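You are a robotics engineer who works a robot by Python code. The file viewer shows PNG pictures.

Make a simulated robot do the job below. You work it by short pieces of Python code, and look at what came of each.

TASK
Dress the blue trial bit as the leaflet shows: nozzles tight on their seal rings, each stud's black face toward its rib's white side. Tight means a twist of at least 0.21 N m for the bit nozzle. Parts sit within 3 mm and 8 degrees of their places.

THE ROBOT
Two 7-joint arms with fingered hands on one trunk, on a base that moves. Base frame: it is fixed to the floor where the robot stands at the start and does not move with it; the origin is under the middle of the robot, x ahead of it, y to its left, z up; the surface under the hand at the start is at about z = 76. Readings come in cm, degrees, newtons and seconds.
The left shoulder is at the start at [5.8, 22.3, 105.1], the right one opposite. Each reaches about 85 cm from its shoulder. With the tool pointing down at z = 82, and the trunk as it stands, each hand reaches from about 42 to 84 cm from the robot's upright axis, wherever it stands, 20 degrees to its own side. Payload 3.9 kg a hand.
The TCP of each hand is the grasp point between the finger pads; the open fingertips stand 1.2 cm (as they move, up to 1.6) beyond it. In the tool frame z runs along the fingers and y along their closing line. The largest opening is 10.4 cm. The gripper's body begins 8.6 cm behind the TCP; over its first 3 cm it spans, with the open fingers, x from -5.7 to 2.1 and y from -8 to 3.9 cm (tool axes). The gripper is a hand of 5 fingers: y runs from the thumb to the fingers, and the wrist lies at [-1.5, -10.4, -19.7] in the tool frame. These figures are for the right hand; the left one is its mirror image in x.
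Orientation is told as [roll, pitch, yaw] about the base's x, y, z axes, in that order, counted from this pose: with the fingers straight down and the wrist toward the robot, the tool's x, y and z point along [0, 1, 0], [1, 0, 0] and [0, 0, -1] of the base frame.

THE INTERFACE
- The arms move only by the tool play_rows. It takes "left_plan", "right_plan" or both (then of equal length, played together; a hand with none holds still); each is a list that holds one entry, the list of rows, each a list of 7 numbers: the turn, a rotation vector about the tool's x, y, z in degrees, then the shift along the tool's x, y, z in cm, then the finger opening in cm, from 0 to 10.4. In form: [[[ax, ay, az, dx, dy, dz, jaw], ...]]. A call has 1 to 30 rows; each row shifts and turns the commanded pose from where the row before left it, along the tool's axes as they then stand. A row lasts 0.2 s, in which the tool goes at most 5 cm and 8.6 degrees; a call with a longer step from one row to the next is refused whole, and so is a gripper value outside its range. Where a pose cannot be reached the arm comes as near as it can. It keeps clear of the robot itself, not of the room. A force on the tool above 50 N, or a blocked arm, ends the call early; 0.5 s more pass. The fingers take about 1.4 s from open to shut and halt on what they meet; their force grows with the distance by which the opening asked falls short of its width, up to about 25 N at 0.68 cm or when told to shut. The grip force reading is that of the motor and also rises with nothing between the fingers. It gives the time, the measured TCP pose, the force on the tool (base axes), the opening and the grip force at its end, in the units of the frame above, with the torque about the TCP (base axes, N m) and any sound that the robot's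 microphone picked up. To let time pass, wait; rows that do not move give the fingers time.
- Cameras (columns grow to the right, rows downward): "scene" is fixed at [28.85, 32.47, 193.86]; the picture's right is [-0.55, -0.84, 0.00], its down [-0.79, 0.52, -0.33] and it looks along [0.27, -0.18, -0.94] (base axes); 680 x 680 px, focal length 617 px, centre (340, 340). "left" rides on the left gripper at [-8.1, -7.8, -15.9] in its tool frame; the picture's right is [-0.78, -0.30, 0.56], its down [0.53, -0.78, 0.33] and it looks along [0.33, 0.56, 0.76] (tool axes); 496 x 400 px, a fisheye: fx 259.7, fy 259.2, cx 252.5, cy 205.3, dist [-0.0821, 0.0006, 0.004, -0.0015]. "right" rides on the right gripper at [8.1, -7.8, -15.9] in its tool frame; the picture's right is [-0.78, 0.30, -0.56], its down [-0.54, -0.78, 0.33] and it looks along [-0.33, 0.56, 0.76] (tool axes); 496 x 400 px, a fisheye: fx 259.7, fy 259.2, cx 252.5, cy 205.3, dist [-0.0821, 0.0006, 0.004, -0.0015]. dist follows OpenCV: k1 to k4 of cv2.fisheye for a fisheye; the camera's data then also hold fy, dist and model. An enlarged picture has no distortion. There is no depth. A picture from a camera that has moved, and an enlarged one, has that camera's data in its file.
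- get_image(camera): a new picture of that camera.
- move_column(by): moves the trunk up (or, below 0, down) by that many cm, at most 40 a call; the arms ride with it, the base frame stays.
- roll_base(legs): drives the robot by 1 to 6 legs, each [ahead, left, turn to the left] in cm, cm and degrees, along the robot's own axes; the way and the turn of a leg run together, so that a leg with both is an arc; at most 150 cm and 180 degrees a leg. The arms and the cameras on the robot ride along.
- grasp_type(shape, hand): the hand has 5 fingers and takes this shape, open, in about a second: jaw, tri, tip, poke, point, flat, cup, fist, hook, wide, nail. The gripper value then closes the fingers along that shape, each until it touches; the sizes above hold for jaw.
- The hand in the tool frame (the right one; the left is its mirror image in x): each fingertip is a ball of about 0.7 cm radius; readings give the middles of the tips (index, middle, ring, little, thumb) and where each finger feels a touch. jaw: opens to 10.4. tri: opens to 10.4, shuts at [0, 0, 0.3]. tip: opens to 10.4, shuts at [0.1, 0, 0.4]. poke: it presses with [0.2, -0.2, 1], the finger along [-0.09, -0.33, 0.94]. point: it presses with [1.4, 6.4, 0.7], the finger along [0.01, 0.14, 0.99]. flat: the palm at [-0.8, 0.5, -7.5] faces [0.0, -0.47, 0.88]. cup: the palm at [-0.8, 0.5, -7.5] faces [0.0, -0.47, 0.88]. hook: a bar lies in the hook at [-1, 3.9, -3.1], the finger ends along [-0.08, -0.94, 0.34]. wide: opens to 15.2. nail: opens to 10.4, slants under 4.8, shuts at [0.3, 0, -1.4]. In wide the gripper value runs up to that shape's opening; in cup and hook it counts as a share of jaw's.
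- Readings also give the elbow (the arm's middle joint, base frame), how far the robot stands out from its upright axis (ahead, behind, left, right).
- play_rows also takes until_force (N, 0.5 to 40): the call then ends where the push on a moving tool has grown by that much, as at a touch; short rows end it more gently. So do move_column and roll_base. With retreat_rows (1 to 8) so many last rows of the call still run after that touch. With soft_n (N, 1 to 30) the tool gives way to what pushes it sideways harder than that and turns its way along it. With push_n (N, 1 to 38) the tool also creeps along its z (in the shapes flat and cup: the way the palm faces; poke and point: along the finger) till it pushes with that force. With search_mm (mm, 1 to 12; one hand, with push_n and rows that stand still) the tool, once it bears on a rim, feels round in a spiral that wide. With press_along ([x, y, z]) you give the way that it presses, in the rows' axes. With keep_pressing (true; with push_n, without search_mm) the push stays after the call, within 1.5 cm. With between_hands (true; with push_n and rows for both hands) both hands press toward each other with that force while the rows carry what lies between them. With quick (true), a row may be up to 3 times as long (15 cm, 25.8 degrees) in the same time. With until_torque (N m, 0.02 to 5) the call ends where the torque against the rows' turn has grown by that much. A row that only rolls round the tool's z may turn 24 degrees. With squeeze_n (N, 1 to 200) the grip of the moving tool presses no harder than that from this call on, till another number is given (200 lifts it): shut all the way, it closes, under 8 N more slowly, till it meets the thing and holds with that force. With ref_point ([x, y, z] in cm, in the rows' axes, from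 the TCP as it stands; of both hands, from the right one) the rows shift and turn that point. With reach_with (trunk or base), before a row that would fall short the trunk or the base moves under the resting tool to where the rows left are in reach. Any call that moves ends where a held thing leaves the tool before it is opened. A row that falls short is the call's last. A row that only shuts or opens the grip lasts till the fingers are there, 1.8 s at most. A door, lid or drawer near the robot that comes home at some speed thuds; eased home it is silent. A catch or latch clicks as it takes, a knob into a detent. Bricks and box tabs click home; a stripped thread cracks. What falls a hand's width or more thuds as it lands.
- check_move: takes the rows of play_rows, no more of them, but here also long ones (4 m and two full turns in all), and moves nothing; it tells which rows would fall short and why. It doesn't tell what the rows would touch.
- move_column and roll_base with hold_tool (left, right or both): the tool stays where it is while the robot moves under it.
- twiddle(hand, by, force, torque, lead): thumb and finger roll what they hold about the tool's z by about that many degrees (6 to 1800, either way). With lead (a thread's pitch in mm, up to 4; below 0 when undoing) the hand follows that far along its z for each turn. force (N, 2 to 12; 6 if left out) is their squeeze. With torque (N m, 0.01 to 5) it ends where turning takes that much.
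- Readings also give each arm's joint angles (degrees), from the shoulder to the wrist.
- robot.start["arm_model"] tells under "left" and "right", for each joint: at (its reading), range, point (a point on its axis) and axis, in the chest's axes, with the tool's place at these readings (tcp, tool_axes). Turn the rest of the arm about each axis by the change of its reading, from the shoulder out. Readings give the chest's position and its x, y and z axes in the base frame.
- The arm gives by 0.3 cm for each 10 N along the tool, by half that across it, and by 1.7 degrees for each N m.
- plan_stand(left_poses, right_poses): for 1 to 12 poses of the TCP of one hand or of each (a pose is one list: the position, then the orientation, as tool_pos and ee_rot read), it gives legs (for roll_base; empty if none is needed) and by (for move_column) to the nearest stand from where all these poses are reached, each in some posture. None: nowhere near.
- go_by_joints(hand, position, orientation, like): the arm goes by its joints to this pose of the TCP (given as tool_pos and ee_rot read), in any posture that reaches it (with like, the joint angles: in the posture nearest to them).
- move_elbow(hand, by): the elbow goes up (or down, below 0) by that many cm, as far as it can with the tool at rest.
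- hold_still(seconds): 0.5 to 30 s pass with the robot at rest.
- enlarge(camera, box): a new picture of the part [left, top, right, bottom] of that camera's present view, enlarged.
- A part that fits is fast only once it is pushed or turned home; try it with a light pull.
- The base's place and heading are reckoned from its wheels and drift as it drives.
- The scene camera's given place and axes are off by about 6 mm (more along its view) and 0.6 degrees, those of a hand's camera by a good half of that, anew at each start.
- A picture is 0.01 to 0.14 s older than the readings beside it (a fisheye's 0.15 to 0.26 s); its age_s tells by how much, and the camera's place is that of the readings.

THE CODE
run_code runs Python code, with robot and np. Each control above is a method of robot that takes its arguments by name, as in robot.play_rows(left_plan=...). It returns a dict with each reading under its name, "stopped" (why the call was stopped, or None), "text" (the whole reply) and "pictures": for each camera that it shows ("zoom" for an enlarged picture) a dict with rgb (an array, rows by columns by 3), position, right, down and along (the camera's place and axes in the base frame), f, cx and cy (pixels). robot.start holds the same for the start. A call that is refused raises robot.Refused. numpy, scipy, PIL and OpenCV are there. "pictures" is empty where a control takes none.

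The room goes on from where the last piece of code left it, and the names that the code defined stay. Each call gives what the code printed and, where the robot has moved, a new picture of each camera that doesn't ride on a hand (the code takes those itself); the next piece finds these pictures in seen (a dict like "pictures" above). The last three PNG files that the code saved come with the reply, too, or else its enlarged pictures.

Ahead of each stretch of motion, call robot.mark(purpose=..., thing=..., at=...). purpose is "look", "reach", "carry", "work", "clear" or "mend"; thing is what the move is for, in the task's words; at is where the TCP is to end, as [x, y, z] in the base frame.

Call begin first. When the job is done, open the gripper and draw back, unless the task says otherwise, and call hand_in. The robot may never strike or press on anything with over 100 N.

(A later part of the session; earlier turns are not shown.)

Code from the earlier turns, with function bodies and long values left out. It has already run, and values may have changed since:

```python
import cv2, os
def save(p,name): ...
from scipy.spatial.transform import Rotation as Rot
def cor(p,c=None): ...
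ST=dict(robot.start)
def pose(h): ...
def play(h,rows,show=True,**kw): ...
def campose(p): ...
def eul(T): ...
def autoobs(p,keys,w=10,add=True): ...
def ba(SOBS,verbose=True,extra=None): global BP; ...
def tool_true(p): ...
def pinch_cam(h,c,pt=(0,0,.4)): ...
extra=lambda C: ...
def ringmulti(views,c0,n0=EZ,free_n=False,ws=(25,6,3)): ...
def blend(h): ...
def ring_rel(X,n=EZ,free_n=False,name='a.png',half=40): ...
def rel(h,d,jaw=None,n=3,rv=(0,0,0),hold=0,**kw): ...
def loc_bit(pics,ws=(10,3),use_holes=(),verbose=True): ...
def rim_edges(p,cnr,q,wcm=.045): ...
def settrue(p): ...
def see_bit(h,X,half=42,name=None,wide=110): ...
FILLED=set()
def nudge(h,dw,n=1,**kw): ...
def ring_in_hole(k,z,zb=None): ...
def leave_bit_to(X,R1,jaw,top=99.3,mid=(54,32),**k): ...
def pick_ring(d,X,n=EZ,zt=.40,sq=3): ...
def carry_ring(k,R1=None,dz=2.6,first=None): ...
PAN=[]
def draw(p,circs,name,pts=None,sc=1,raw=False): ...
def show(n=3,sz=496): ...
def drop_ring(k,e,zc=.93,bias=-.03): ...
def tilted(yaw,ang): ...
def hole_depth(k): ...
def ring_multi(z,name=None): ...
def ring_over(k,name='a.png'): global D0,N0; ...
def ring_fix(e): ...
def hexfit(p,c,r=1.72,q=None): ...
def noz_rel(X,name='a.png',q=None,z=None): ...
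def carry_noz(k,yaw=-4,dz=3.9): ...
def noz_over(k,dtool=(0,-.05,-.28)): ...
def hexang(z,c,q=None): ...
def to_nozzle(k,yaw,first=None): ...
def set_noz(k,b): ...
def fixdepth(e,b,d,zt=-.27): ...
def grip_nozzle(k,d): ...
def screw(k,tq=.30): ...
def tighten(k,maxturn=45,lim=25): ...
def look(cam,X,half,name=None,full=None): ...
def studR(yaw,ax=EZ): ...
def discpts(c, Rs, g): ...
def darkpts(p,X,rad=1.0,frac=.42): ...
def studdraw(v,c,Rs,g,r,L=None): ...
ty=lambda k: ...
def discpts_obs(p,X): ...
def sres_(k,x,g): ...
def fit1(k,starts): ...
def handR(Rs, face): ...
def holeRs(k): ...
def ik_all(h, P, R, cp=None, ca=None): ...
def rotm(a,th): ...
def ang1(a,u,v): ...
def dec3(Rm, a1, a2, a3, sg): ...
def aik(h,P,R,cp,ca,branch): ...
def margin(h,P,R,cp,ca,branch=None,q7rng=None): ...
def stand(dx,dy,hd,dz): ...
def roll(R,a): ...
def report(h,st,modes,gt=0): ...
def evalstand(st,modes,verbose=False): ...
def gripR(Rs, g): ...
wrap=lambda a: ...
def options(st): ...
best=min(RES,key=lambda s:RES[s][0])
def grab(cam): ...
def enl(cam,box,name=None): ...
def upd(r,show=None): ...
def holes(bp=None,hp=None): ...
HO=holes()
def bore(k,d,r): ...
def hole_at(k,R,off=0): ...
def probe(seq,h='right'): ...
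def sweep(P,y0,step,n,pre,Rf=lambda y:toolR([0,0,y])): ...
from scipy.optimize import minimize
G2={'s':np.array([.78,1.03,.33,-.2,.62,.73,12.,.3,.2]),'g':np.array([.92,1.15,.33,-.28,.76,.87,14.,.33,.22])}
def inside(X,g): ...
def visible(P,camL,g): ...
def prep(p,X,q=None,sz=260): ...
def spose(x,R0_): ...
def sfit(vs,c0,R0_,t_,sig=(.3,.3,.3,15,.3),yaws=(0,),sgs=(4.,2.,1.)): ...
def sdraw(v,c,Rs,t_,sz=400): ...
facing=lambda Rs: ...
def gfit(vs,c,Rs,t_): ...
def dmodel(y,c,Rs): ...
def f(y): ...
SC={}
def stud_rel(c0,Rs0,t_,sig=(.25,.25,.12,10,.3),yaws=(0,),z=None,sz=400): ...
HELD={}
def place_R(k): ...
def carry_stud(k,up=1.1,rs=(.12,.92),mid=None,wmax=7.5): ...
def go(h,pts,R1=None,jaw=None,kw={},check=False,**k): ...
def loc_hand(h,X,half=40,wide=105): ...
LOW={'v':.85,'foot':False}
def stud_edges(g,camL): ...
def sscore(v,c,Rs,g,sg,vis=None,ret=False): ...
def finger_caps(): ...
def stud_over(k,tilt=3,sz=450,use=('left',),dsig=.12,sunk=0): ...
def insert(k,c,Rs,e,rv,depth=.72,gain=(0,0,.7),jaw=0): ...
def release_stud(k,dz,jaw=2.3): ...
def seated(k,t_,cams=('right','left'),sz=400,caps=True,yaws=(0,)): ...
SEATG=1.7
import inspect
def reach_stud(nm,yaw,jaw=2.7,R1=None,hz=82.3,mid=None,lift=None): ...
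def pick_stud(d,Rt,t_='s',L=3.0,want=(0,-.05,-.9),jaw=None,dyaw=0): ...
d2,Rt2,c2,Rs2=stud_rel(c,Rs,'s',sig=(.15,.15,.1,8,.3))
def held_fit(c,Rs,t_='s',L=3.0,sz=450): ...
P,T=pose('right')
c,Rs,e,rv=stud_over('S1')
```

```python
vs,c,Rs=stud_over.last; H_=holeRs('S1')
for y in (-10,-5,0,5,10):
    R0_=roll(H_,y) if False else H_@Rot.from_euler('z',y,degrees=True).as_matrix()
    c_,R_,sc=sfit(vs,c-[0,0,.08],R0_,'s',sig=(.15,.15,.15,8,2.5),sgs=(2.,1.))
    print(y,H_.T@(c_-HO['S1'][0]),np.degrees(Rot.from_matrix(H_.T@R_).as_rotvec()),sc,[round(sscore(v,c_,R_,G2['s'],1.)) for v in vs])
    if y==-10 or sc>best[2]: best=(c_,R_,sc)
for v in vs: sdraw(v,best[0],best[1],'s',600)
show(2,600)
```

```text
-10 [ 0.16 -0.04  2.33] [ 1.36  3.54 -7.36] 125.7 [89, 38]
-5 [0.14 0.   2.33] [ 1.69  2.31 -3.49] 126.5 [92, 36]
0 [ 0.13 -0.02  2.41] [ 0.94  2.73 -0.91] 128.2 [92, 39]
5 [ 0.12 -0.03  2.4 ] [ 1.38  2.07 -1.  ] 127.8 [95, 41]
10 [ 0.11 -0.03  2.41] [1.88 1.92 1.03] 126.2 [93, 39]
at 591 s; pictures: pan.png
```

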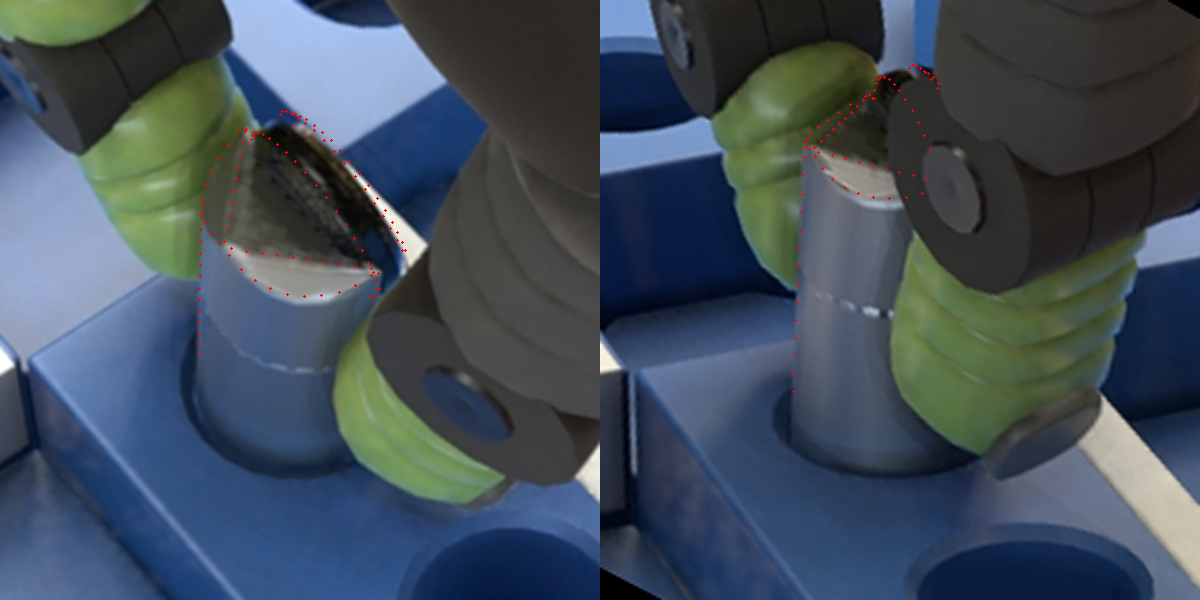

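```python
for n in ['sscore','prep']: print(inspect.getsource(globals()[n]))
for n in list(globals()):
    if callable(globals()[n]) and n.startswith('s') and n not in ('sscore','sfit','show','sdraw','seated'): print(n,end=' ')
c=best[0]
z=loc_hand('right',c,22); v=prep(z,c)
im=cv2.resize(z['rgb'],(900,900),interpolation=cv2.INTER_CUBIC); im=(255*(im/255.)**.7).astype(np.uint8); save(im,'a.png'); print(z['rgb'].shape)
```

```text
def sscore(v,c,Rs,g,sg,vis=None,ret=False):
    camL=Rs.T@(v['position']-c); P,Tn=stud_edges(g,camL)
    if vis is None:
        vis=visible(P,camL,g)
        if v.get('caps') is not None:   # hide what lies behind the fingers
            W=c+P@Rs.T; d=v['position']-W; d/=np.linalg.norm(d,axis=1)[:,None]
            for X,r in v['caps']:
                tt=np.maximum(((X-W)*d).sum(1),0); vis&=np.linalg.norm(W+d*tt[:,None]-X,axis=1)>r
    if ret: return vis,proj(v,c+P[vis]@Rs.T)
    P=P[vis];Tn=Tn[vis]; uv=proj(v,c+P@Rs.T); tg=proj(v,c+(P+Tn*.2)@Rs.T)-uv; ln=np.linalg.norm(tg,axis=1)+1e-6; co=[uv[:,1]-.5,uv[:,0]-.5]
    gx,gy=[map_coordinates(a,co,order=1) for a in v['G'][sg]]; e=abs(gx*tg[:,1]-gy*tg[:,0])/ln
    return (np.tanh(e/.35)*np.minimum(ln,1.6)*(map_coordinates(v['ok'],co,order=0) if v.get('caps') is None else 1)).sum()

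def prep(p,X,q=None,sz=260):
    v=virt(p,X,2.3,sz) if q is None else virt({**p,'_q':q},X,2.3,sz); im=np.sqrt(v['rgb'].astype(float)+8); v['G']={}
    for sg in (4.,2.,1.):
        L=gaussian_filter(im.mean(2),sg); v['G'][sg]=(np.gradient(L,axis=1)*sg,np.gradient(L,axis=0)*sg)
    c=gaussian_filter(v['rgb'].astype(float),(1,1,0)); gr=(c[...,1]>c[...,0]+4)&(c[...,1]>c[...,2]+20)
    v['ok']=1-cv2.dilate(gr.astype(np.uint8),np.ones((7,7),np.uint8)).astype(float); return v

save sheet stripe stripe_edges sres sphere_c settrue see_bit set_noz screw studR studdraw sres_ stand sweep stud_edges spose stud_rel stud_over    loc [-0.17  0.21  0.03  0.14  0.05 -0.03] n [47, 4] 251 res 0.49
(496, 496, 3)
at 591 s; pictures: a.png
```

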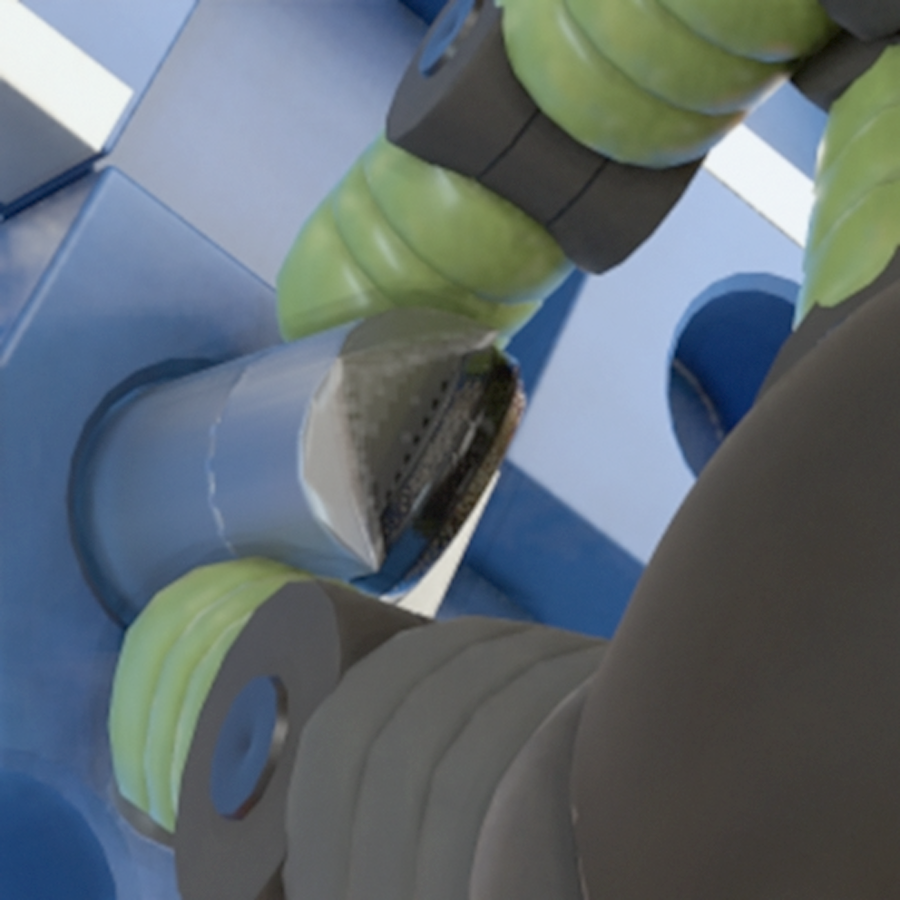

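```python
def ray(p,uv):
    p=cor(p); d=p['along']+p['right']*(uv[0]-p['cx'])/p['f']+p['down']*(uv[1]-p['cy'])/p['f']; return np.array(p['position']),d/np.linalg.norm(d)
def onplane(p,uv,c,n=np.array([0,0,1.])):
    o,d=ray(p,uv); return o+d*((c-o)@n)/(d@n)
A,B,C=[onplane(z,np.array(u)*496/900,c) for u in ((340,358),(380,570),(497,340))]
print(A,B,C,np.linalg.norm(B-C),np.linalg.norm(A-B),np.linalg.norm(A-C))
m=(B+C)/2-A; print(np.degrees(np.arctan2(m[1],m[0]))%360, (np.degrees(np.arctan2(*(B-C)[1::-1]))+90)%360)
```

```text
[56.8  12.1  97.36] [55.69 12.25 97.36] [56.67 11.07 97.36] 1.538339886143092 1.1287686879251992 1.0396341742702584
214.91290428048455 219.62071878411027
at 591 s; pictures: none, as the robot has not moved
```

```python
def release_stud(k,dz,jaw=2.3,turn=0,dw=(0,0,0)):
    P,T=pose('right'); robot.mark(purpose='clear',thing='stud',at=list(P))
    s_=T.T@(np.array(dw,float)-HO[k][1]*dz); rv=T.T@HO[k][1]*turn
    play('right',[[float(x) for x in np.r_[rv,s_,0]]]+[[0,0,0,0,0,0,j] for j in (1.3,1.8,jaw)]); FILLED.add(k)
release_stud('S1',.05,turn=2.5,dw=holeRs('S1')@[-.08,0,0])
seated('S1','s')
show(2)
```

```text
right t 592.6 pos [56.3, 11.47, 96.38] rot [0.1, 0.0, -39.7] F [-0.5, 0.0, -0.3] T [-0.02, 0.0, -0.02] open 2.45 gf 0.0
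    right_mean force: [-0.01, -0.1, 0.14]
   loc [-0.12  0.19  0.    0.09  0.04  0.18] n [48, 9] 190 res 0.31
    S1 top in hole axes [-0.   -0.04  1.43] rot [0.45 0.21 0.41] [112, 78]
at 593 s; pictures: scene, pan.png
```

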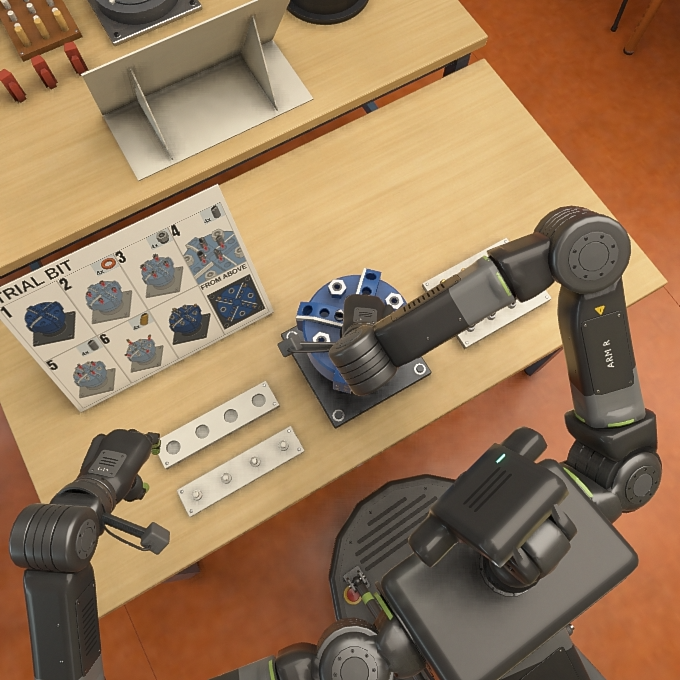

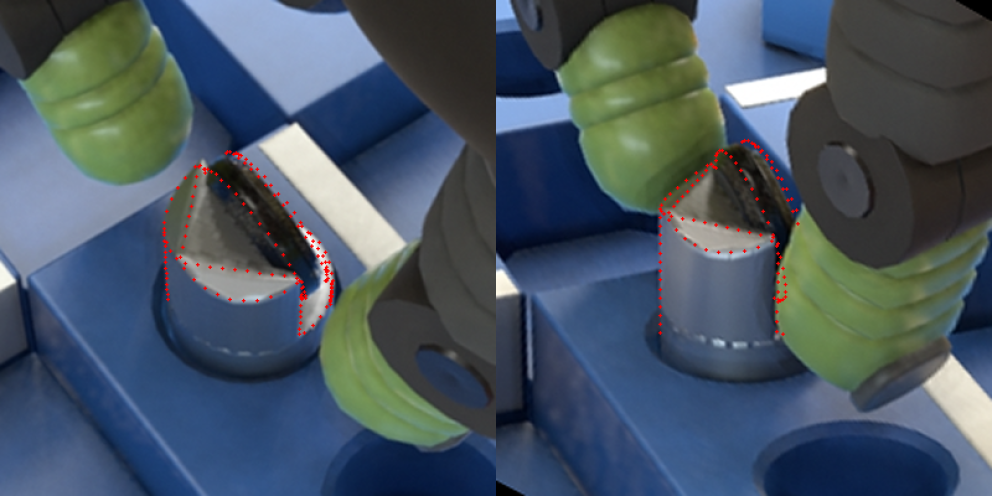

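```python
def hover(nm,yaw,t_='s',**k):
    reach_stud(nm,yaw,**k); LOW.update(v=.85,foot=False)
    c0=np.r_[SC[nm][0][:2],79.84 if t_=='s' else 79.94]
    return stud_rel(c0,studR(SC[nm][1]),t_)
d,Rt,c,Rs=hover('f3',-66)
seated('S1','s',cams=('scene',),caps=False)
show(2)
```

```text
right t 598.0 pos [49.27, -22.7, 82.56] rot [-0.4, -0.4, -66.2] F [0.7, 0.3, -0.7] T [0.0, -0.01, 0.04] open 2.79 gf 0.1
   rows 21 err [-0.21  0.04  0.26] [-0.53  0.2  -0.2 ] q [131.9, 75.6, -130.4, 135.5, -122.1, 99.6, -56.0]
   stud [ 49.32 -22.48  79.85] facing 203.4 axis [ 0. -0.  1.] score 108.3 in tool [ 0.35 -0.09  2.63]
    S1 top in hole axes [ 0.01 -0.05  1.47] rot [-0.77  0.17  0.23] [138]
at 598 s; pictures: scene, pan.png
```

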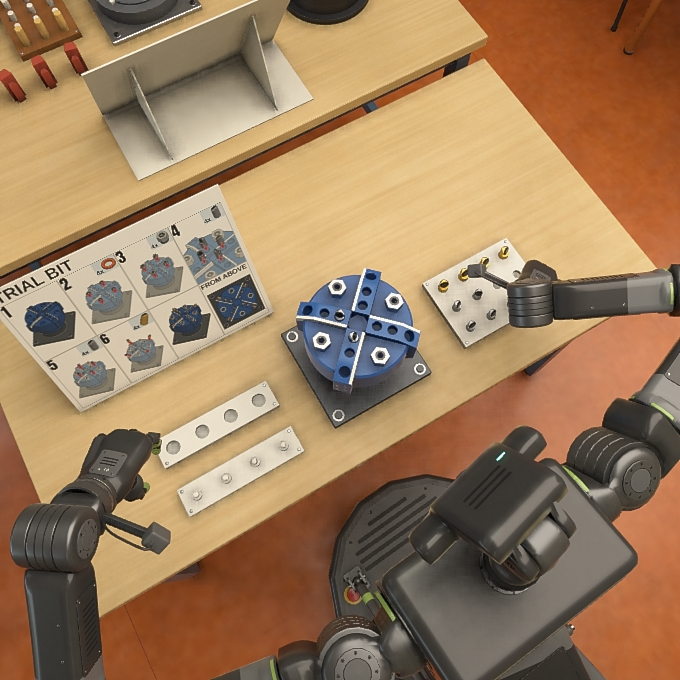

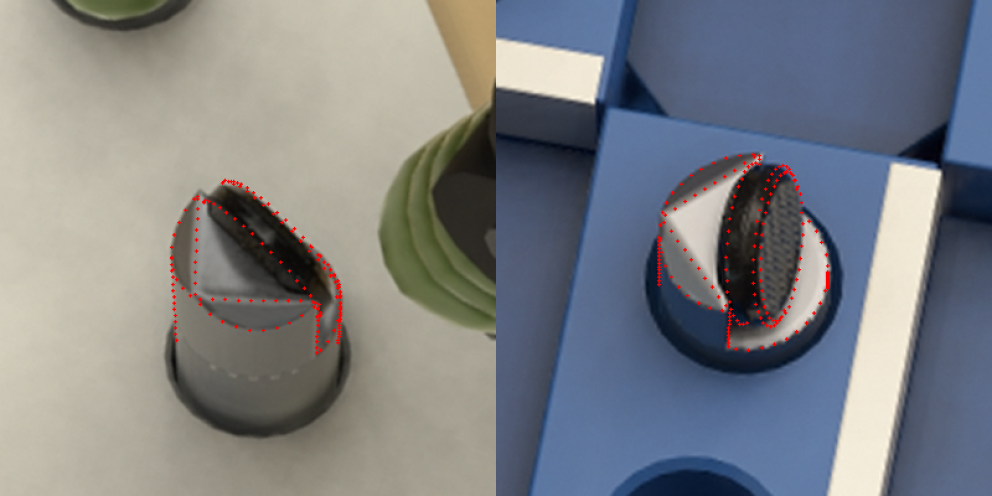

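```python
def pinch(d,Rt,t_='s',L=3.0,want=(.07,0,-.78),jaw=2.4,dyaw=0,tol=.16):
    Rg=pick_stud(d,Rt,want=want,jaw=jaw,dyaw=dyaw)
    P,T=campose(grab('right')); LOW.update(v=.85,foot=False)
    d2,Rt2,c2,Rs2=stud_rel(P+T@np.array(want),T@Rg,t_,sig=(.2,.2,.12,6,.3))
    er=d2-np.array(want)
    if np.abs(er[:2]).max()>.3 or abs(er[2])>.3 or ST['stopped']: print('NOT closing',er); return d2,Rt2
    rows=[[0,0,0,0,0,0,0]]
    if abs(er[0])>tol: rows=[[0,0,0,float(er[0]),float(er[1]),0,jaw]]+rows; d2=d2-[er[0],er[1],0]
    play('right',rows,squeeze_n=5)
    Rm=Rot.from_matrix([Rg,Rt2]).mean().as_matrix()
    HELD.update(d=np.array([d2[0],-.03,(d2[2]+want[2])/2]),R=Rm,t=t_,L=L); print(HELD['d'],ST['right_fingertips'][0],ST['right_fingertips'][4]); return d2,Rt2
pinch(d,Rt)
P,T=pose('right'); z=look('right',P,40); PAN.append(z['rgb'])
show(2)
```

```text
right t 600.0 pos [49.34, -22.56, 79.17] rot [-0.4, -0.4, -66.2] F [-0.3, 0.4, 0.1] T [-0.01, 0.01, -0.02] open 2.59 gf 0.0
   rows 5 err [-0.11 -0.05  0.06] [-0.03  0.01 -0.  ] q [118.3, 75.1, -124.1, 133.8, -128.1, 97.6, -53.6]
   stud [ 49.18 -22.51  79.89] facing 201.3 axis [ 0. -0.  1.] score 99.5 in tool [-0.06 -0.04 -0.79]
right t 601.5 pos [49.36, -22.57, 79.12] rot [-0.4, -0.4, -66.2] F [1.3, -0.3, 0.2] T [0.01, 0.0, -0.01] open 1.46 gf 4.5
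    right_mean force: [0.21, -0.31, 0.18] | right_touch: [[-0.01, 0.77, 0.42], -, -, -, [-0.13, -0.81, 0.22]]
[-0.06 -0.03 -0.79] [0.15, 1.34, 0.36] [0.02, -1.48, 0.26]
at 602 s; pictures: scene, pan.png
```

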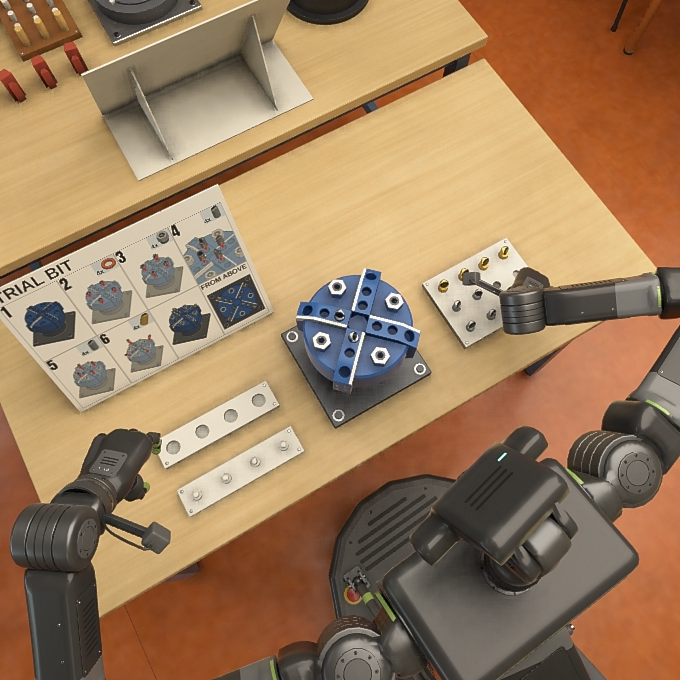

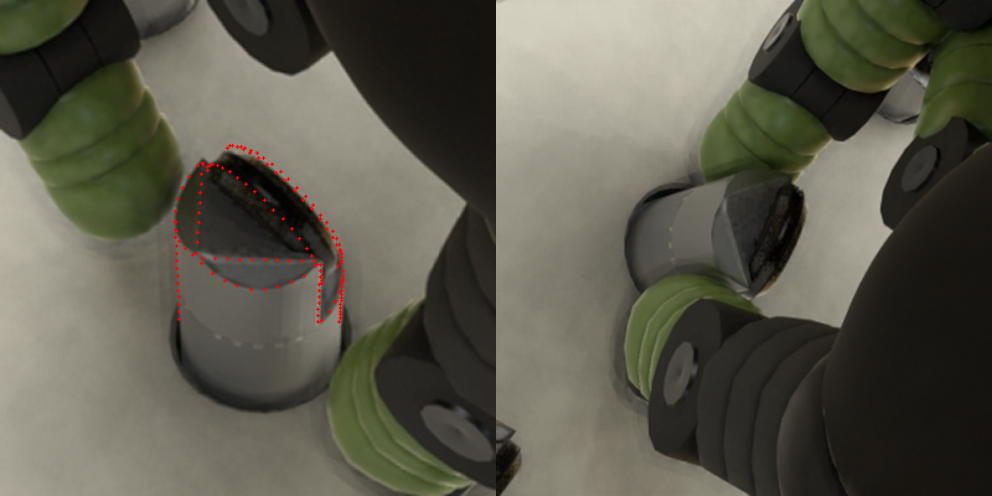

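```python
print(eul(place_R('E1')))
carry_stud('E1')
c,Rs,e,rv=stud_over('E1')
show(2)
```

```text
[-0.34 -0.4  42.73]
right t 607.8 pos [56.1, 7.09, 98.46] rot [-0.1, -0.4, 42.4] F [0.3, -0.2, 0.4] T [-0.03, -0.03, -0.02] open 1.15 gf 5.0
    right_touch: [[-0.03, 0.76, 0.38], -, -, -, [0.06, -0.78, 0.27]]
   rows 26 err [ 0.07 -0.13  0.19] [ 0.18  0.17 -0.33] q [129.1, 48.3, -96.8, 119.8, -85.6, 61.0, -146.8]
   loc [ 0.01  0.07  0.1   0.09 -0.19  0.23] n [52, 16] 235 res 0.44
   TCP [56.03  7.32 98.3 ] [-0.05 -0.4  42.54] stud in tool [-0.02 -0.07 -0.69] score [113, 119] 
   foot in hole axes [-0.06  0.18  1.04] rot [-0.13  0.64 -0.48]
at 608 s; pictures: scene, pan.png
```

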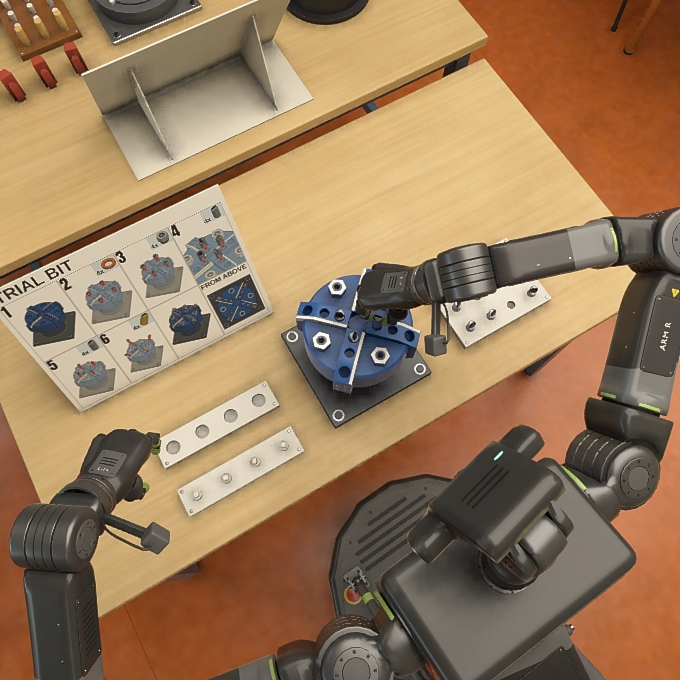

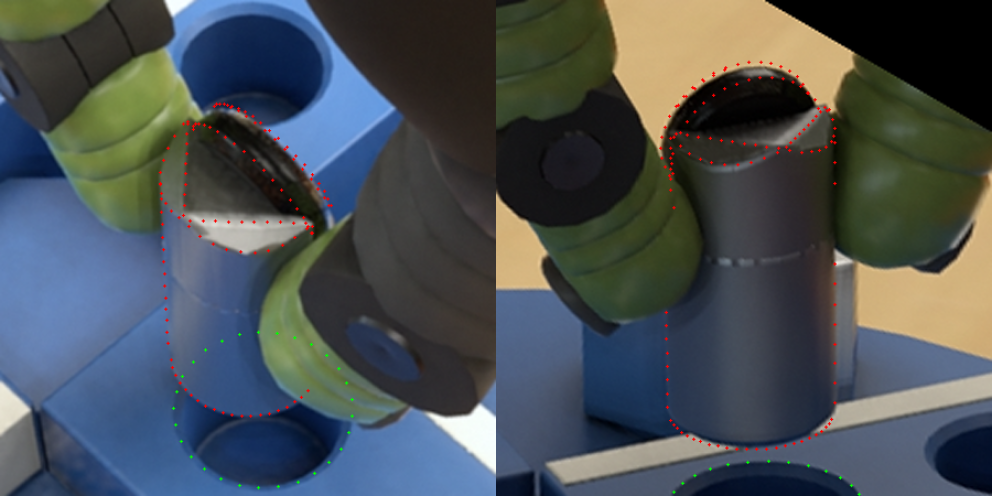

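```python
def put(k,c,Rs,e,rv,**kw):
    P,T=pose('right'); HELD.update(d=T.T@(c-P),R=T.T@Rs)
    depth=HELD['L']+HELD['d'][2]-1.47   # till the fingertips are about 1 mm over the rib
    insert(k,c,Rs,e,rv,depth=depth,**kw); print('depth asked',depth)
    return stud_over(k)
c,Rs,e,rv=put('E1',c,Rs,e,rv)
show(2)
```

```text
right t 609.7 pos [56.12, 6.99, 96.46] rot [0.0, -0.5, 43.1] F [0.2, 0.5, 0.0] T [0.02, 0.0, 0.01] open 1.19 gf 5.4
    right_touch: [[0.07, 0.78, 0.43], -, -, -, [-0.05, -0.85, 0.3]]
depth asked 0.8382861885339021
   loc [-0.19  0.15  0.04  0.01  0.04 -0.01] n [48, 9] 218 res 0.37
   TCP [55.93  7.1  96.46] [ 0.13 -0.45 43.13] stud in tool [-0.05 -0.06 -0.74] score [92, 85] 
   foot in hole axes [-0.06 -0.05 -0.75] rot [-0.4   3.35  1.73]
at 610 s; pictures: scene, pan.png
```

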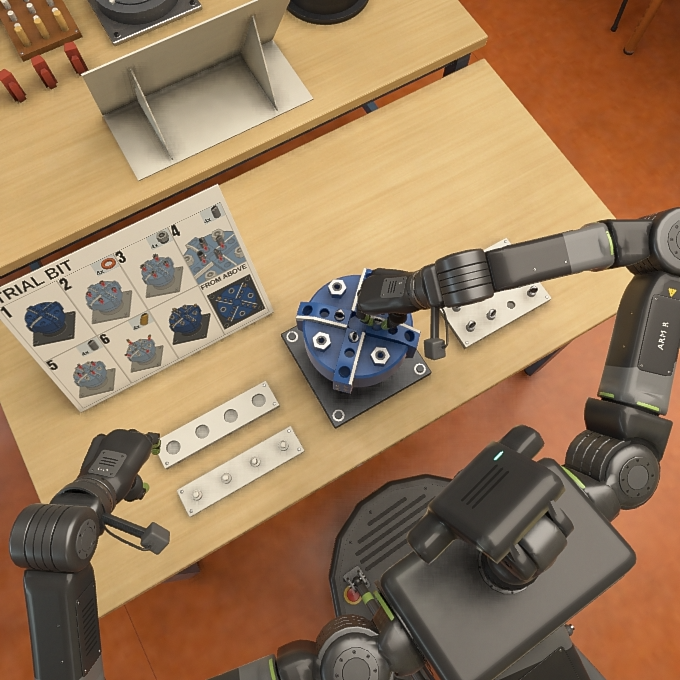

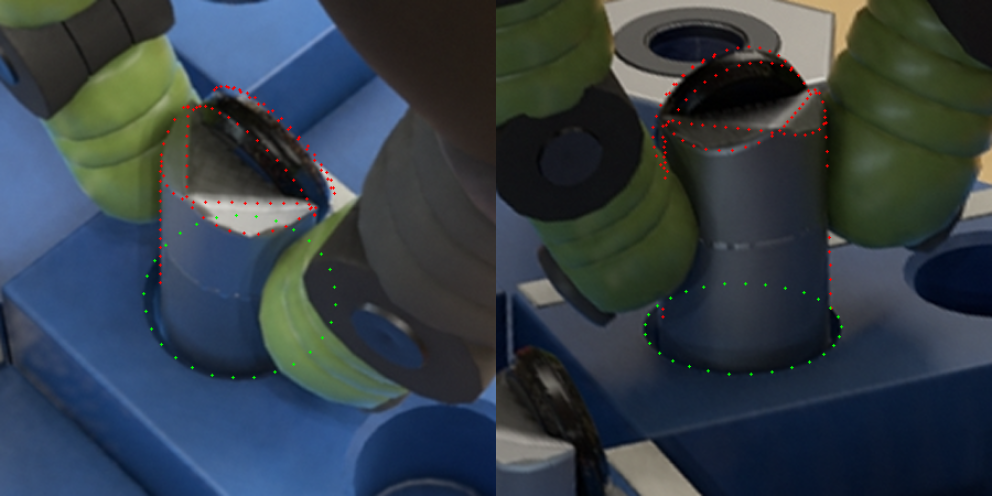

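```python
release_stud('E1',.08,turn=0)
seated('E1','s')
show(2)
```

```text
right t 611.6 pos [56.09, 7.0, 96.44] rot [0.0, -0.5, 43.1] F [-0.5, -1.1, -0.2] T [-0.02, 0.0, -0.04] open 2.49 gf 0.0
    right_mean force: [-0.07, 0.01, -0.35]
   loc [ 0.01  0.03  0.06 -0.04 -0.03  0.04] n [48, 10] 152 res 0.4
    E1 top in hole axes [-0.02 -0.01  1.4 ] rot [ 0.13  0.89 12.25] [101, 85]
at 612 s; pictures: scene, pan.png
```

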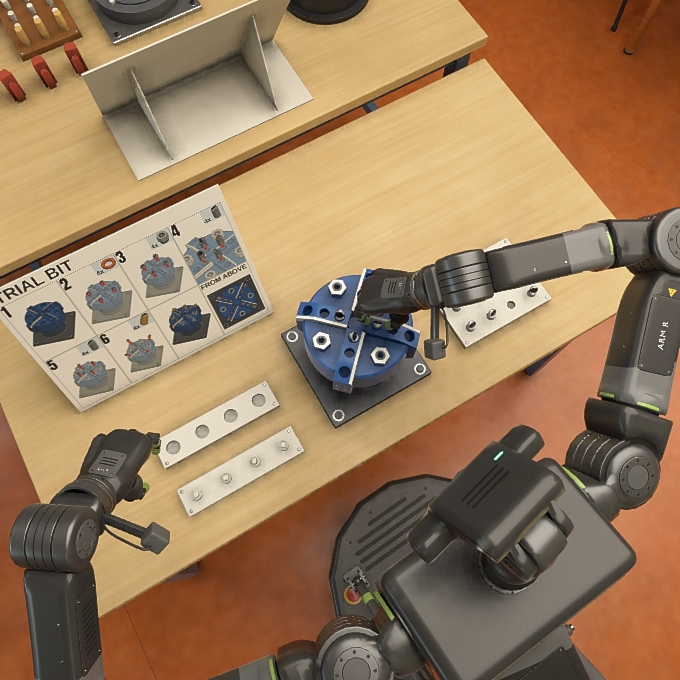

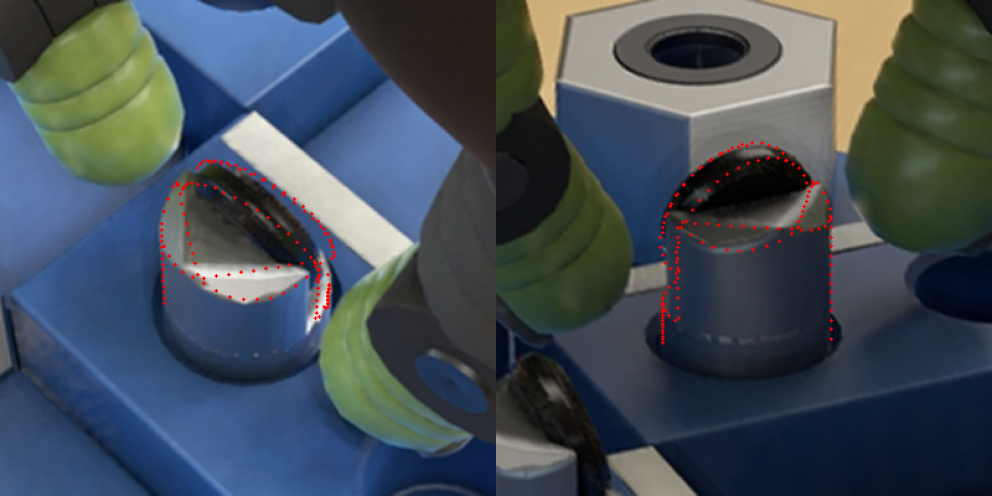

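```python
def yawscan(vs,c,H_,t_,ys=np.arange(-14,15,2),sd=.1,tilt=None):
    out=[]
    for y in ys:
        Rs=H_@Rot.from_euler('z',y,degrees=True).as_matrix(); VIS=[sscore(v,c,Rs,G2[t_],1.,ret=True)[0] for v in vs]; tot=[]; cc=[]
        for v,w in zip(vs,VIS):
            # free shift in each view's picture plane
            g=np.linspace(-.15,.15,7); S=[(sscore(v,c+a*v['right']+b*v['down'],Rs,G2[t_],1.,w),a,b) for a in g for b in g]; s0=max(S)
            s=minimize(lambda u:-sscore(v,c+u[0]*v['right']+u[1]*v['down'],Rs,G2[t_],1.,w),s0[1:],method='Nelder-Mead',options=dict(initial_simplex=np.array(s0[1:])+np.array([[0,0],[.025,0],[0,.025]]),xatol=.003,fatol=.05,maxfev=60))
            tot.append(-s.fun); cc.append(c+s.x[0]*v['right']+s.x[1]*v['down'])
        out.append((y,tot,cc,Rs))
    for i in range(len(vs)): print('   ',' '.join('%d:%d'%(o[0],o[1][i]) for o in out))
    b=max(out,key=lambda o:sum(o[1])); 
    for v,c_ in zip(vs,b[2]): sdraw(v,c_,b[3],t_,500)
    return b[0]
def seatviews(k,t_,cams=('right','left'),caps=True):
    H_=holeRs(k); top={'s':1.47,'g':SEATG}[t_]; c0=HO[k][0]+H_[:,2]*top; X=c0-H_[:,2]*.6; LOW.update(v=top-G2[t_][1]-.02,foot=False)
    vs=[prep(look('scene',X,10) if cm=='scene' else loc_hand(cm,X,30 if cm=='right' else 12),X) for cm in cams]
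    if caps:
        for v in vs: v['caps']=finger_caps()
    return vs,c0,H_
vs,c0,H_=seatviews('E1','s')
print(yawscan(vs,c0,H_,'s'))
show(2)
```

```text
loc [-0.02  0.1   0.04 -0.01 -0.01  0.07] n [48, 6] 143 res 0.35
    -14:92 -12:94 -10:98 -8:101 -6:102 -4:105 -2:106 0:102 2:103 4:103 6:99 8:94 10:98 12:102 14:102
    -14:83 -12:75 -10:76 -8:78 -6:86 -4:90 -2:90 0:92 2:92 4:89 6:88 8:87 10:87 12:85 14:83
-2
at 612 s; pictures: pan.png
```

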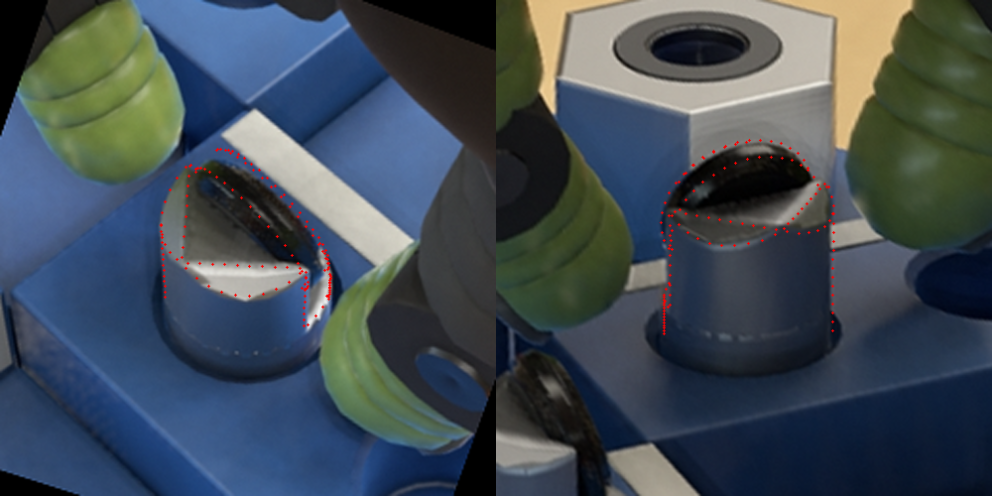

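```python
d,Rt,c,Rs=hover('f4',-34)
seated('E1','s',cams=('scene',),caps=False)
show(2)
```

```text
right t 616.7 pos [49.02, -27.78, 82.36] rot [0.1, -0.4, -34.0] F [-0.4, 0.7, 0.9] T [0.0, 0.02, 0.03] open 2.88 gf 0.0
   rows 21 err [-0.1  -0.14  0.06] [-0.14 -0.39  0.  ] q [125.0, 101.5, -117.0, 134.4, -130.3, 78.0, -108.8]
   stud [ 48.99 -27.48  79.82] facing 139.6 axis [ 0. -0.  1.] score 139.5 in tool [ 0.22 -0.07  2.59]
    E1 top in hole axes [-0.05 -0.03  1.44] rot [0.25 0.87 1.73] [107]
at 617 s; pictures: scene, pan.png
```

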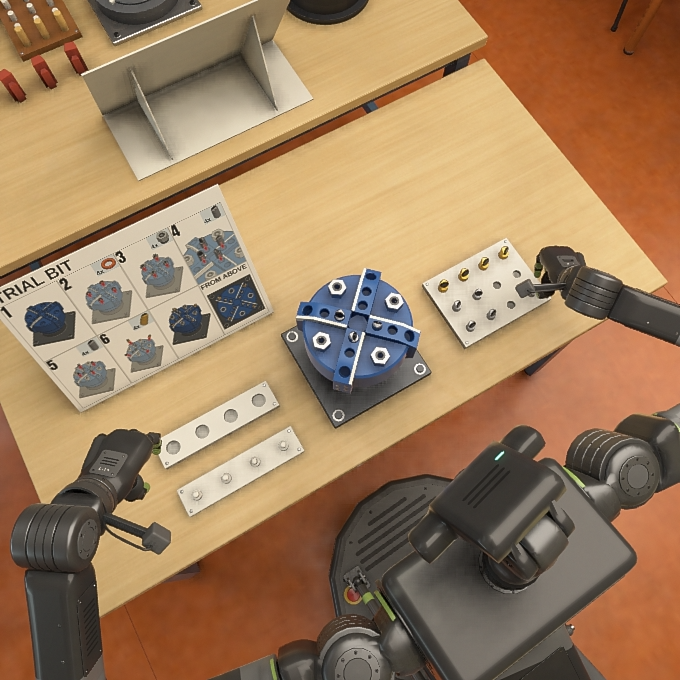

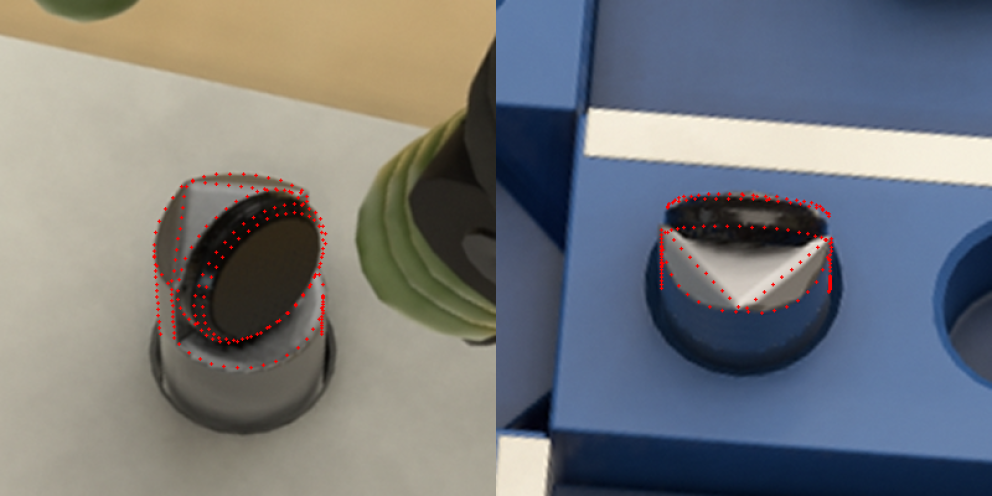

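```python
pinch(d,Rt,want=(.05,-.05,-.85))
P,T=pose('right'); z=look('right',P,40); PAN.append(z['rgb'])
show(2)
```

```text
right t 618.6 pos [49.25, -27.78, 78.85] rot [0.0, -0.4, -34.0] F [0.0, 1.1, -0.9] T [-0.04, -0.02, -0.02] open 2.6 gf 0.1
   rows 5 err [ 0.1  -0.21 -0.09] [-0.14  0.02 -0.07] q [120.6, 100.0, -121.3, 133.4, -136.5, 72.6, -103.8]
   stud [ 48.97 -27.6   79.66] facing 143.1 axis [0. 0. 1.] score 141.6 in tool [-0.02 -0.21 -0.92]
right t 619.9 pos [49.24, -27.78, 78.85] rot [0.1, -0.4, -34.0] F [-0.2, 0.5, -0.2] T [0.0, 0.02, -0.01] open 1.37 gf 4.9
    right_mean force: [-0.1, -0.09, 0.09] | right_touch: [[-0.04, 0.78, 0.27], -, -, -, [-0.11, -0.85, 0.33]]
[-0.02 -0.03 -0.88] [0.09, 1.17, 0.41] [0.01, -1.51, 0.24]
at 620 s; pictures: scene, pan.png
```

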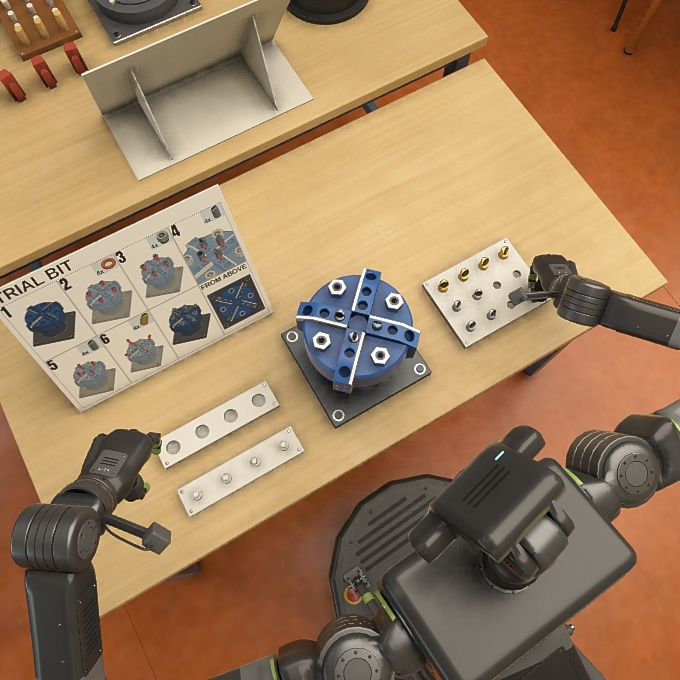

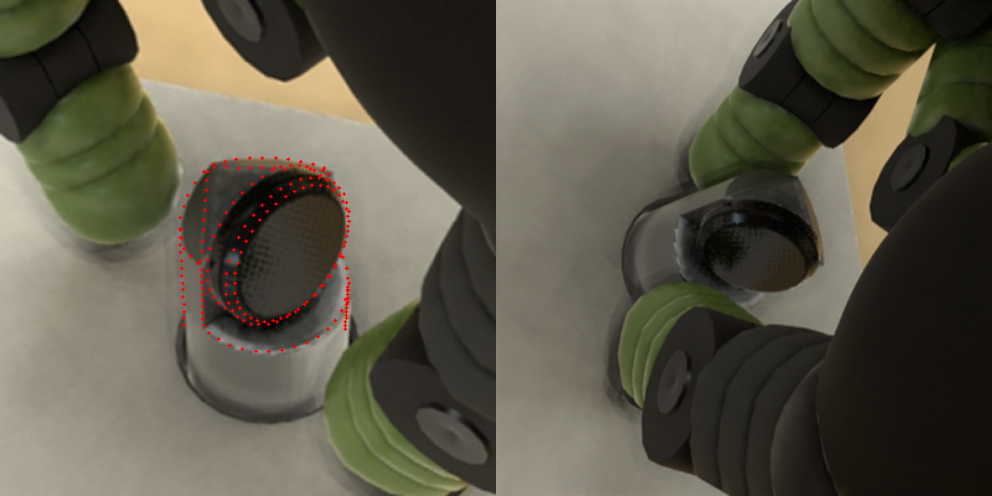

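```python
def pick_stud(d,Rt,t_='s',L=3.0,want=(0,-.05,-.9),jaw=None,dyaw=0):
    P,T=pose('right'); c=P+T@d; T1=Rot.from_euler('z',dyaw,degrees=True).as_matrix()@T; X=c-T1@np.array(want); Rs=T@Rt
    robot.mark(purpose='reach',thing='stud',at=list(X))
    go('right',[X+[0,0,2.2],X+[0,0,1.2],X],T1,jaw=jaw,vmax=1.1,rs=(0,.5),js=(0,.5),kw=dict(until_force=5))
    if ST.get('stopped'): print('STOP',ST['stopped'])
    return T1.T@Rs
HELD['d']=np.array([-.03,-.12,-.88]); P,T=pose('right'); HELD['R']=T.T@studR(143)
print(eul(place_R('N1')))
carry_stud('N1')
c,Rs,e,rv=stud_over('N1')
show(2)
```

```text
[   0.1    -0.4  -135.77]
right t 626.0 pos [60.47, 6.99, 98.15] rot [-0.1, -0.6, -135.8] F [0.5, 0.7, -0.5] T [-0.04, 0.01, 0.0] open 1.36 gf 5.3
    right_touch: [[-0.08, 0.73, 0.41], -, -, -, [-0.06, -0.83, 0.29]]
   rows 25 err [-0.01  0.1  -0.03] [ 0.    0.28 -0.03] q [137.5, -1.6, -134.6, 63.2, -36.1, 113.9, -2.5]
   loc [-0.04  0.15 -0.02 -0.05  0.01  0.04] n [38, 10] 193 res 0.47
   TCP [60.3   7.03 98.11] [   0.08   -0.47 -135.9 ] stud in tool [-0.07 -0.08 -0.94] score [153, 150] 
   foot in hole axes [0.2  0.13 1.1 ] rot [-0.66 -2.53 -1.92]
at 626 s; pictures: scene, pan.png
```

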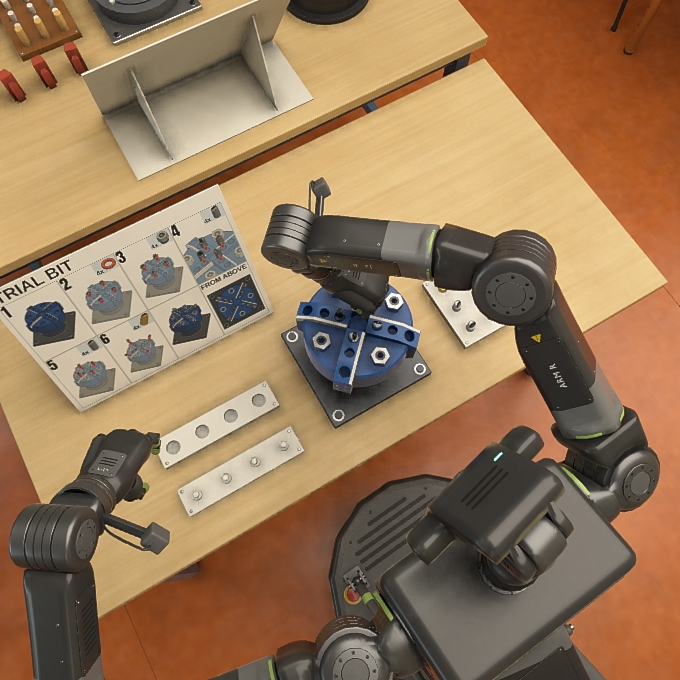

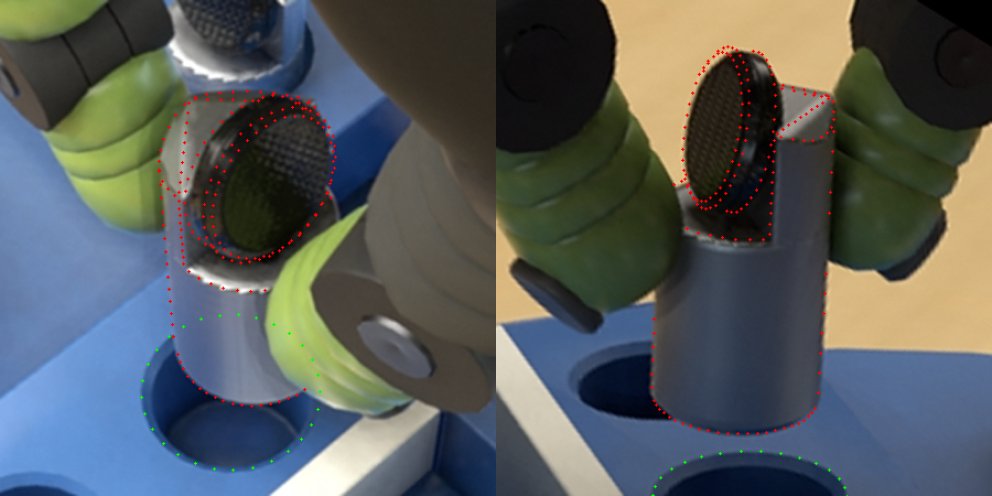

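```python
c,Rs,e,rv=put('N1',c,Rs,e,rv,gain=(.5,.7,.7))
show(2)
```

```text
right t 627.9 pos [60.49, 6.81, 96.49] rot [-0.3, -2.0, -134.7] F [1.0, 0.4, 0.4] T [0.02, -0.01, 0.03] open 1.47 gf 5.4
    right_touch: [[-0.01, 0.64, 0.37], -, -, -, [-0.07, -1.0, 0.34]]
depth asked 0.5864134135729289
   loc [-0.08  0.08 -0.01  0.13 -0.03  0.07] n [42, 12] 192 res 0.41
   TCP [60.26  6.85 96.51] [  -0.12   -1.99 -134.62] stud in tool [-0.06 -0.22 -1.  ] score [112, 94] 
   foot in hole axes [ 0.2  -0.04 -0.45] rot [-2.   -2.38 -3.61]
at 628 s; pictures: scene, pan.png
```

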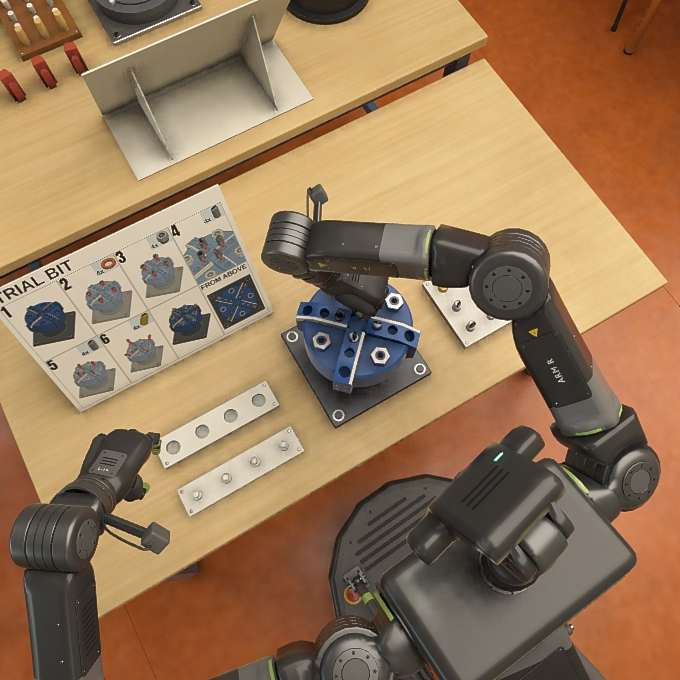

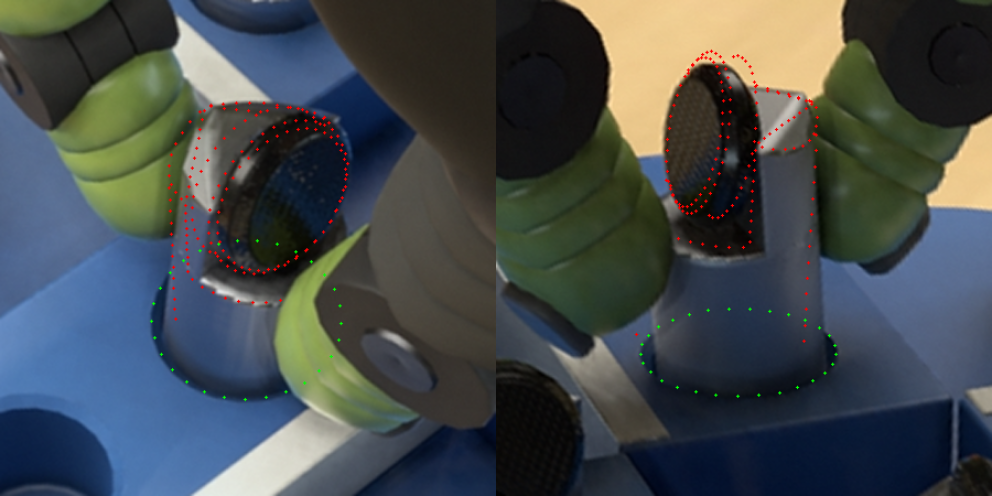

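```python
def refit(k,tl=(-4,0,4),sz=450):
    vs,c,Rs=stud_over.last; H_=holeRs(k); t_=HELD['t']; hgt=(c-HO[k][0])@H_[:,2]; res=[]
    for a in tl:
        for b in tl:
            R0_=H_@Rot.from_rotvec(np.radians([a,b,0])).as_matrix(); c0=HO[k][0]+R0_[:,2]*(hgt-.05)
            res.append(sfit(vs,c0,R0_,t_,sig=(.12,.12,.12,8,3),sgs=(2.,1.)))
    c,Rs,sc=max(res,key=lambda o:o[2]); e=H_.T@(c-Rs[:,2]*HELD['L']-HO[k][0]); rv=np.degrees(Rot.from_matrix(H_.T@Rs).as_rotvec())
    print('   top',H_.T@(c-HO[k][0]),'foot',e,'rot',rv,[round(sscore(v,c,Rs,G2[t_],1.)) for v in vs])
    for v in vs: sdraw(v,c,Rs,t_,sz)
    return c,Rs,e,rv
import time; t0=time.time()
c,Rs,e,rv=refit('N1'); print(time.time()-t0)
show(2)
```

```text
top [0.17 0.19 2.54] foot [-0.07 -0.03 -0.45] rot [-3.88  4.77  4.13] [128, 123]
2.2911322116851807
at 628 s; pictures: pan.png
```

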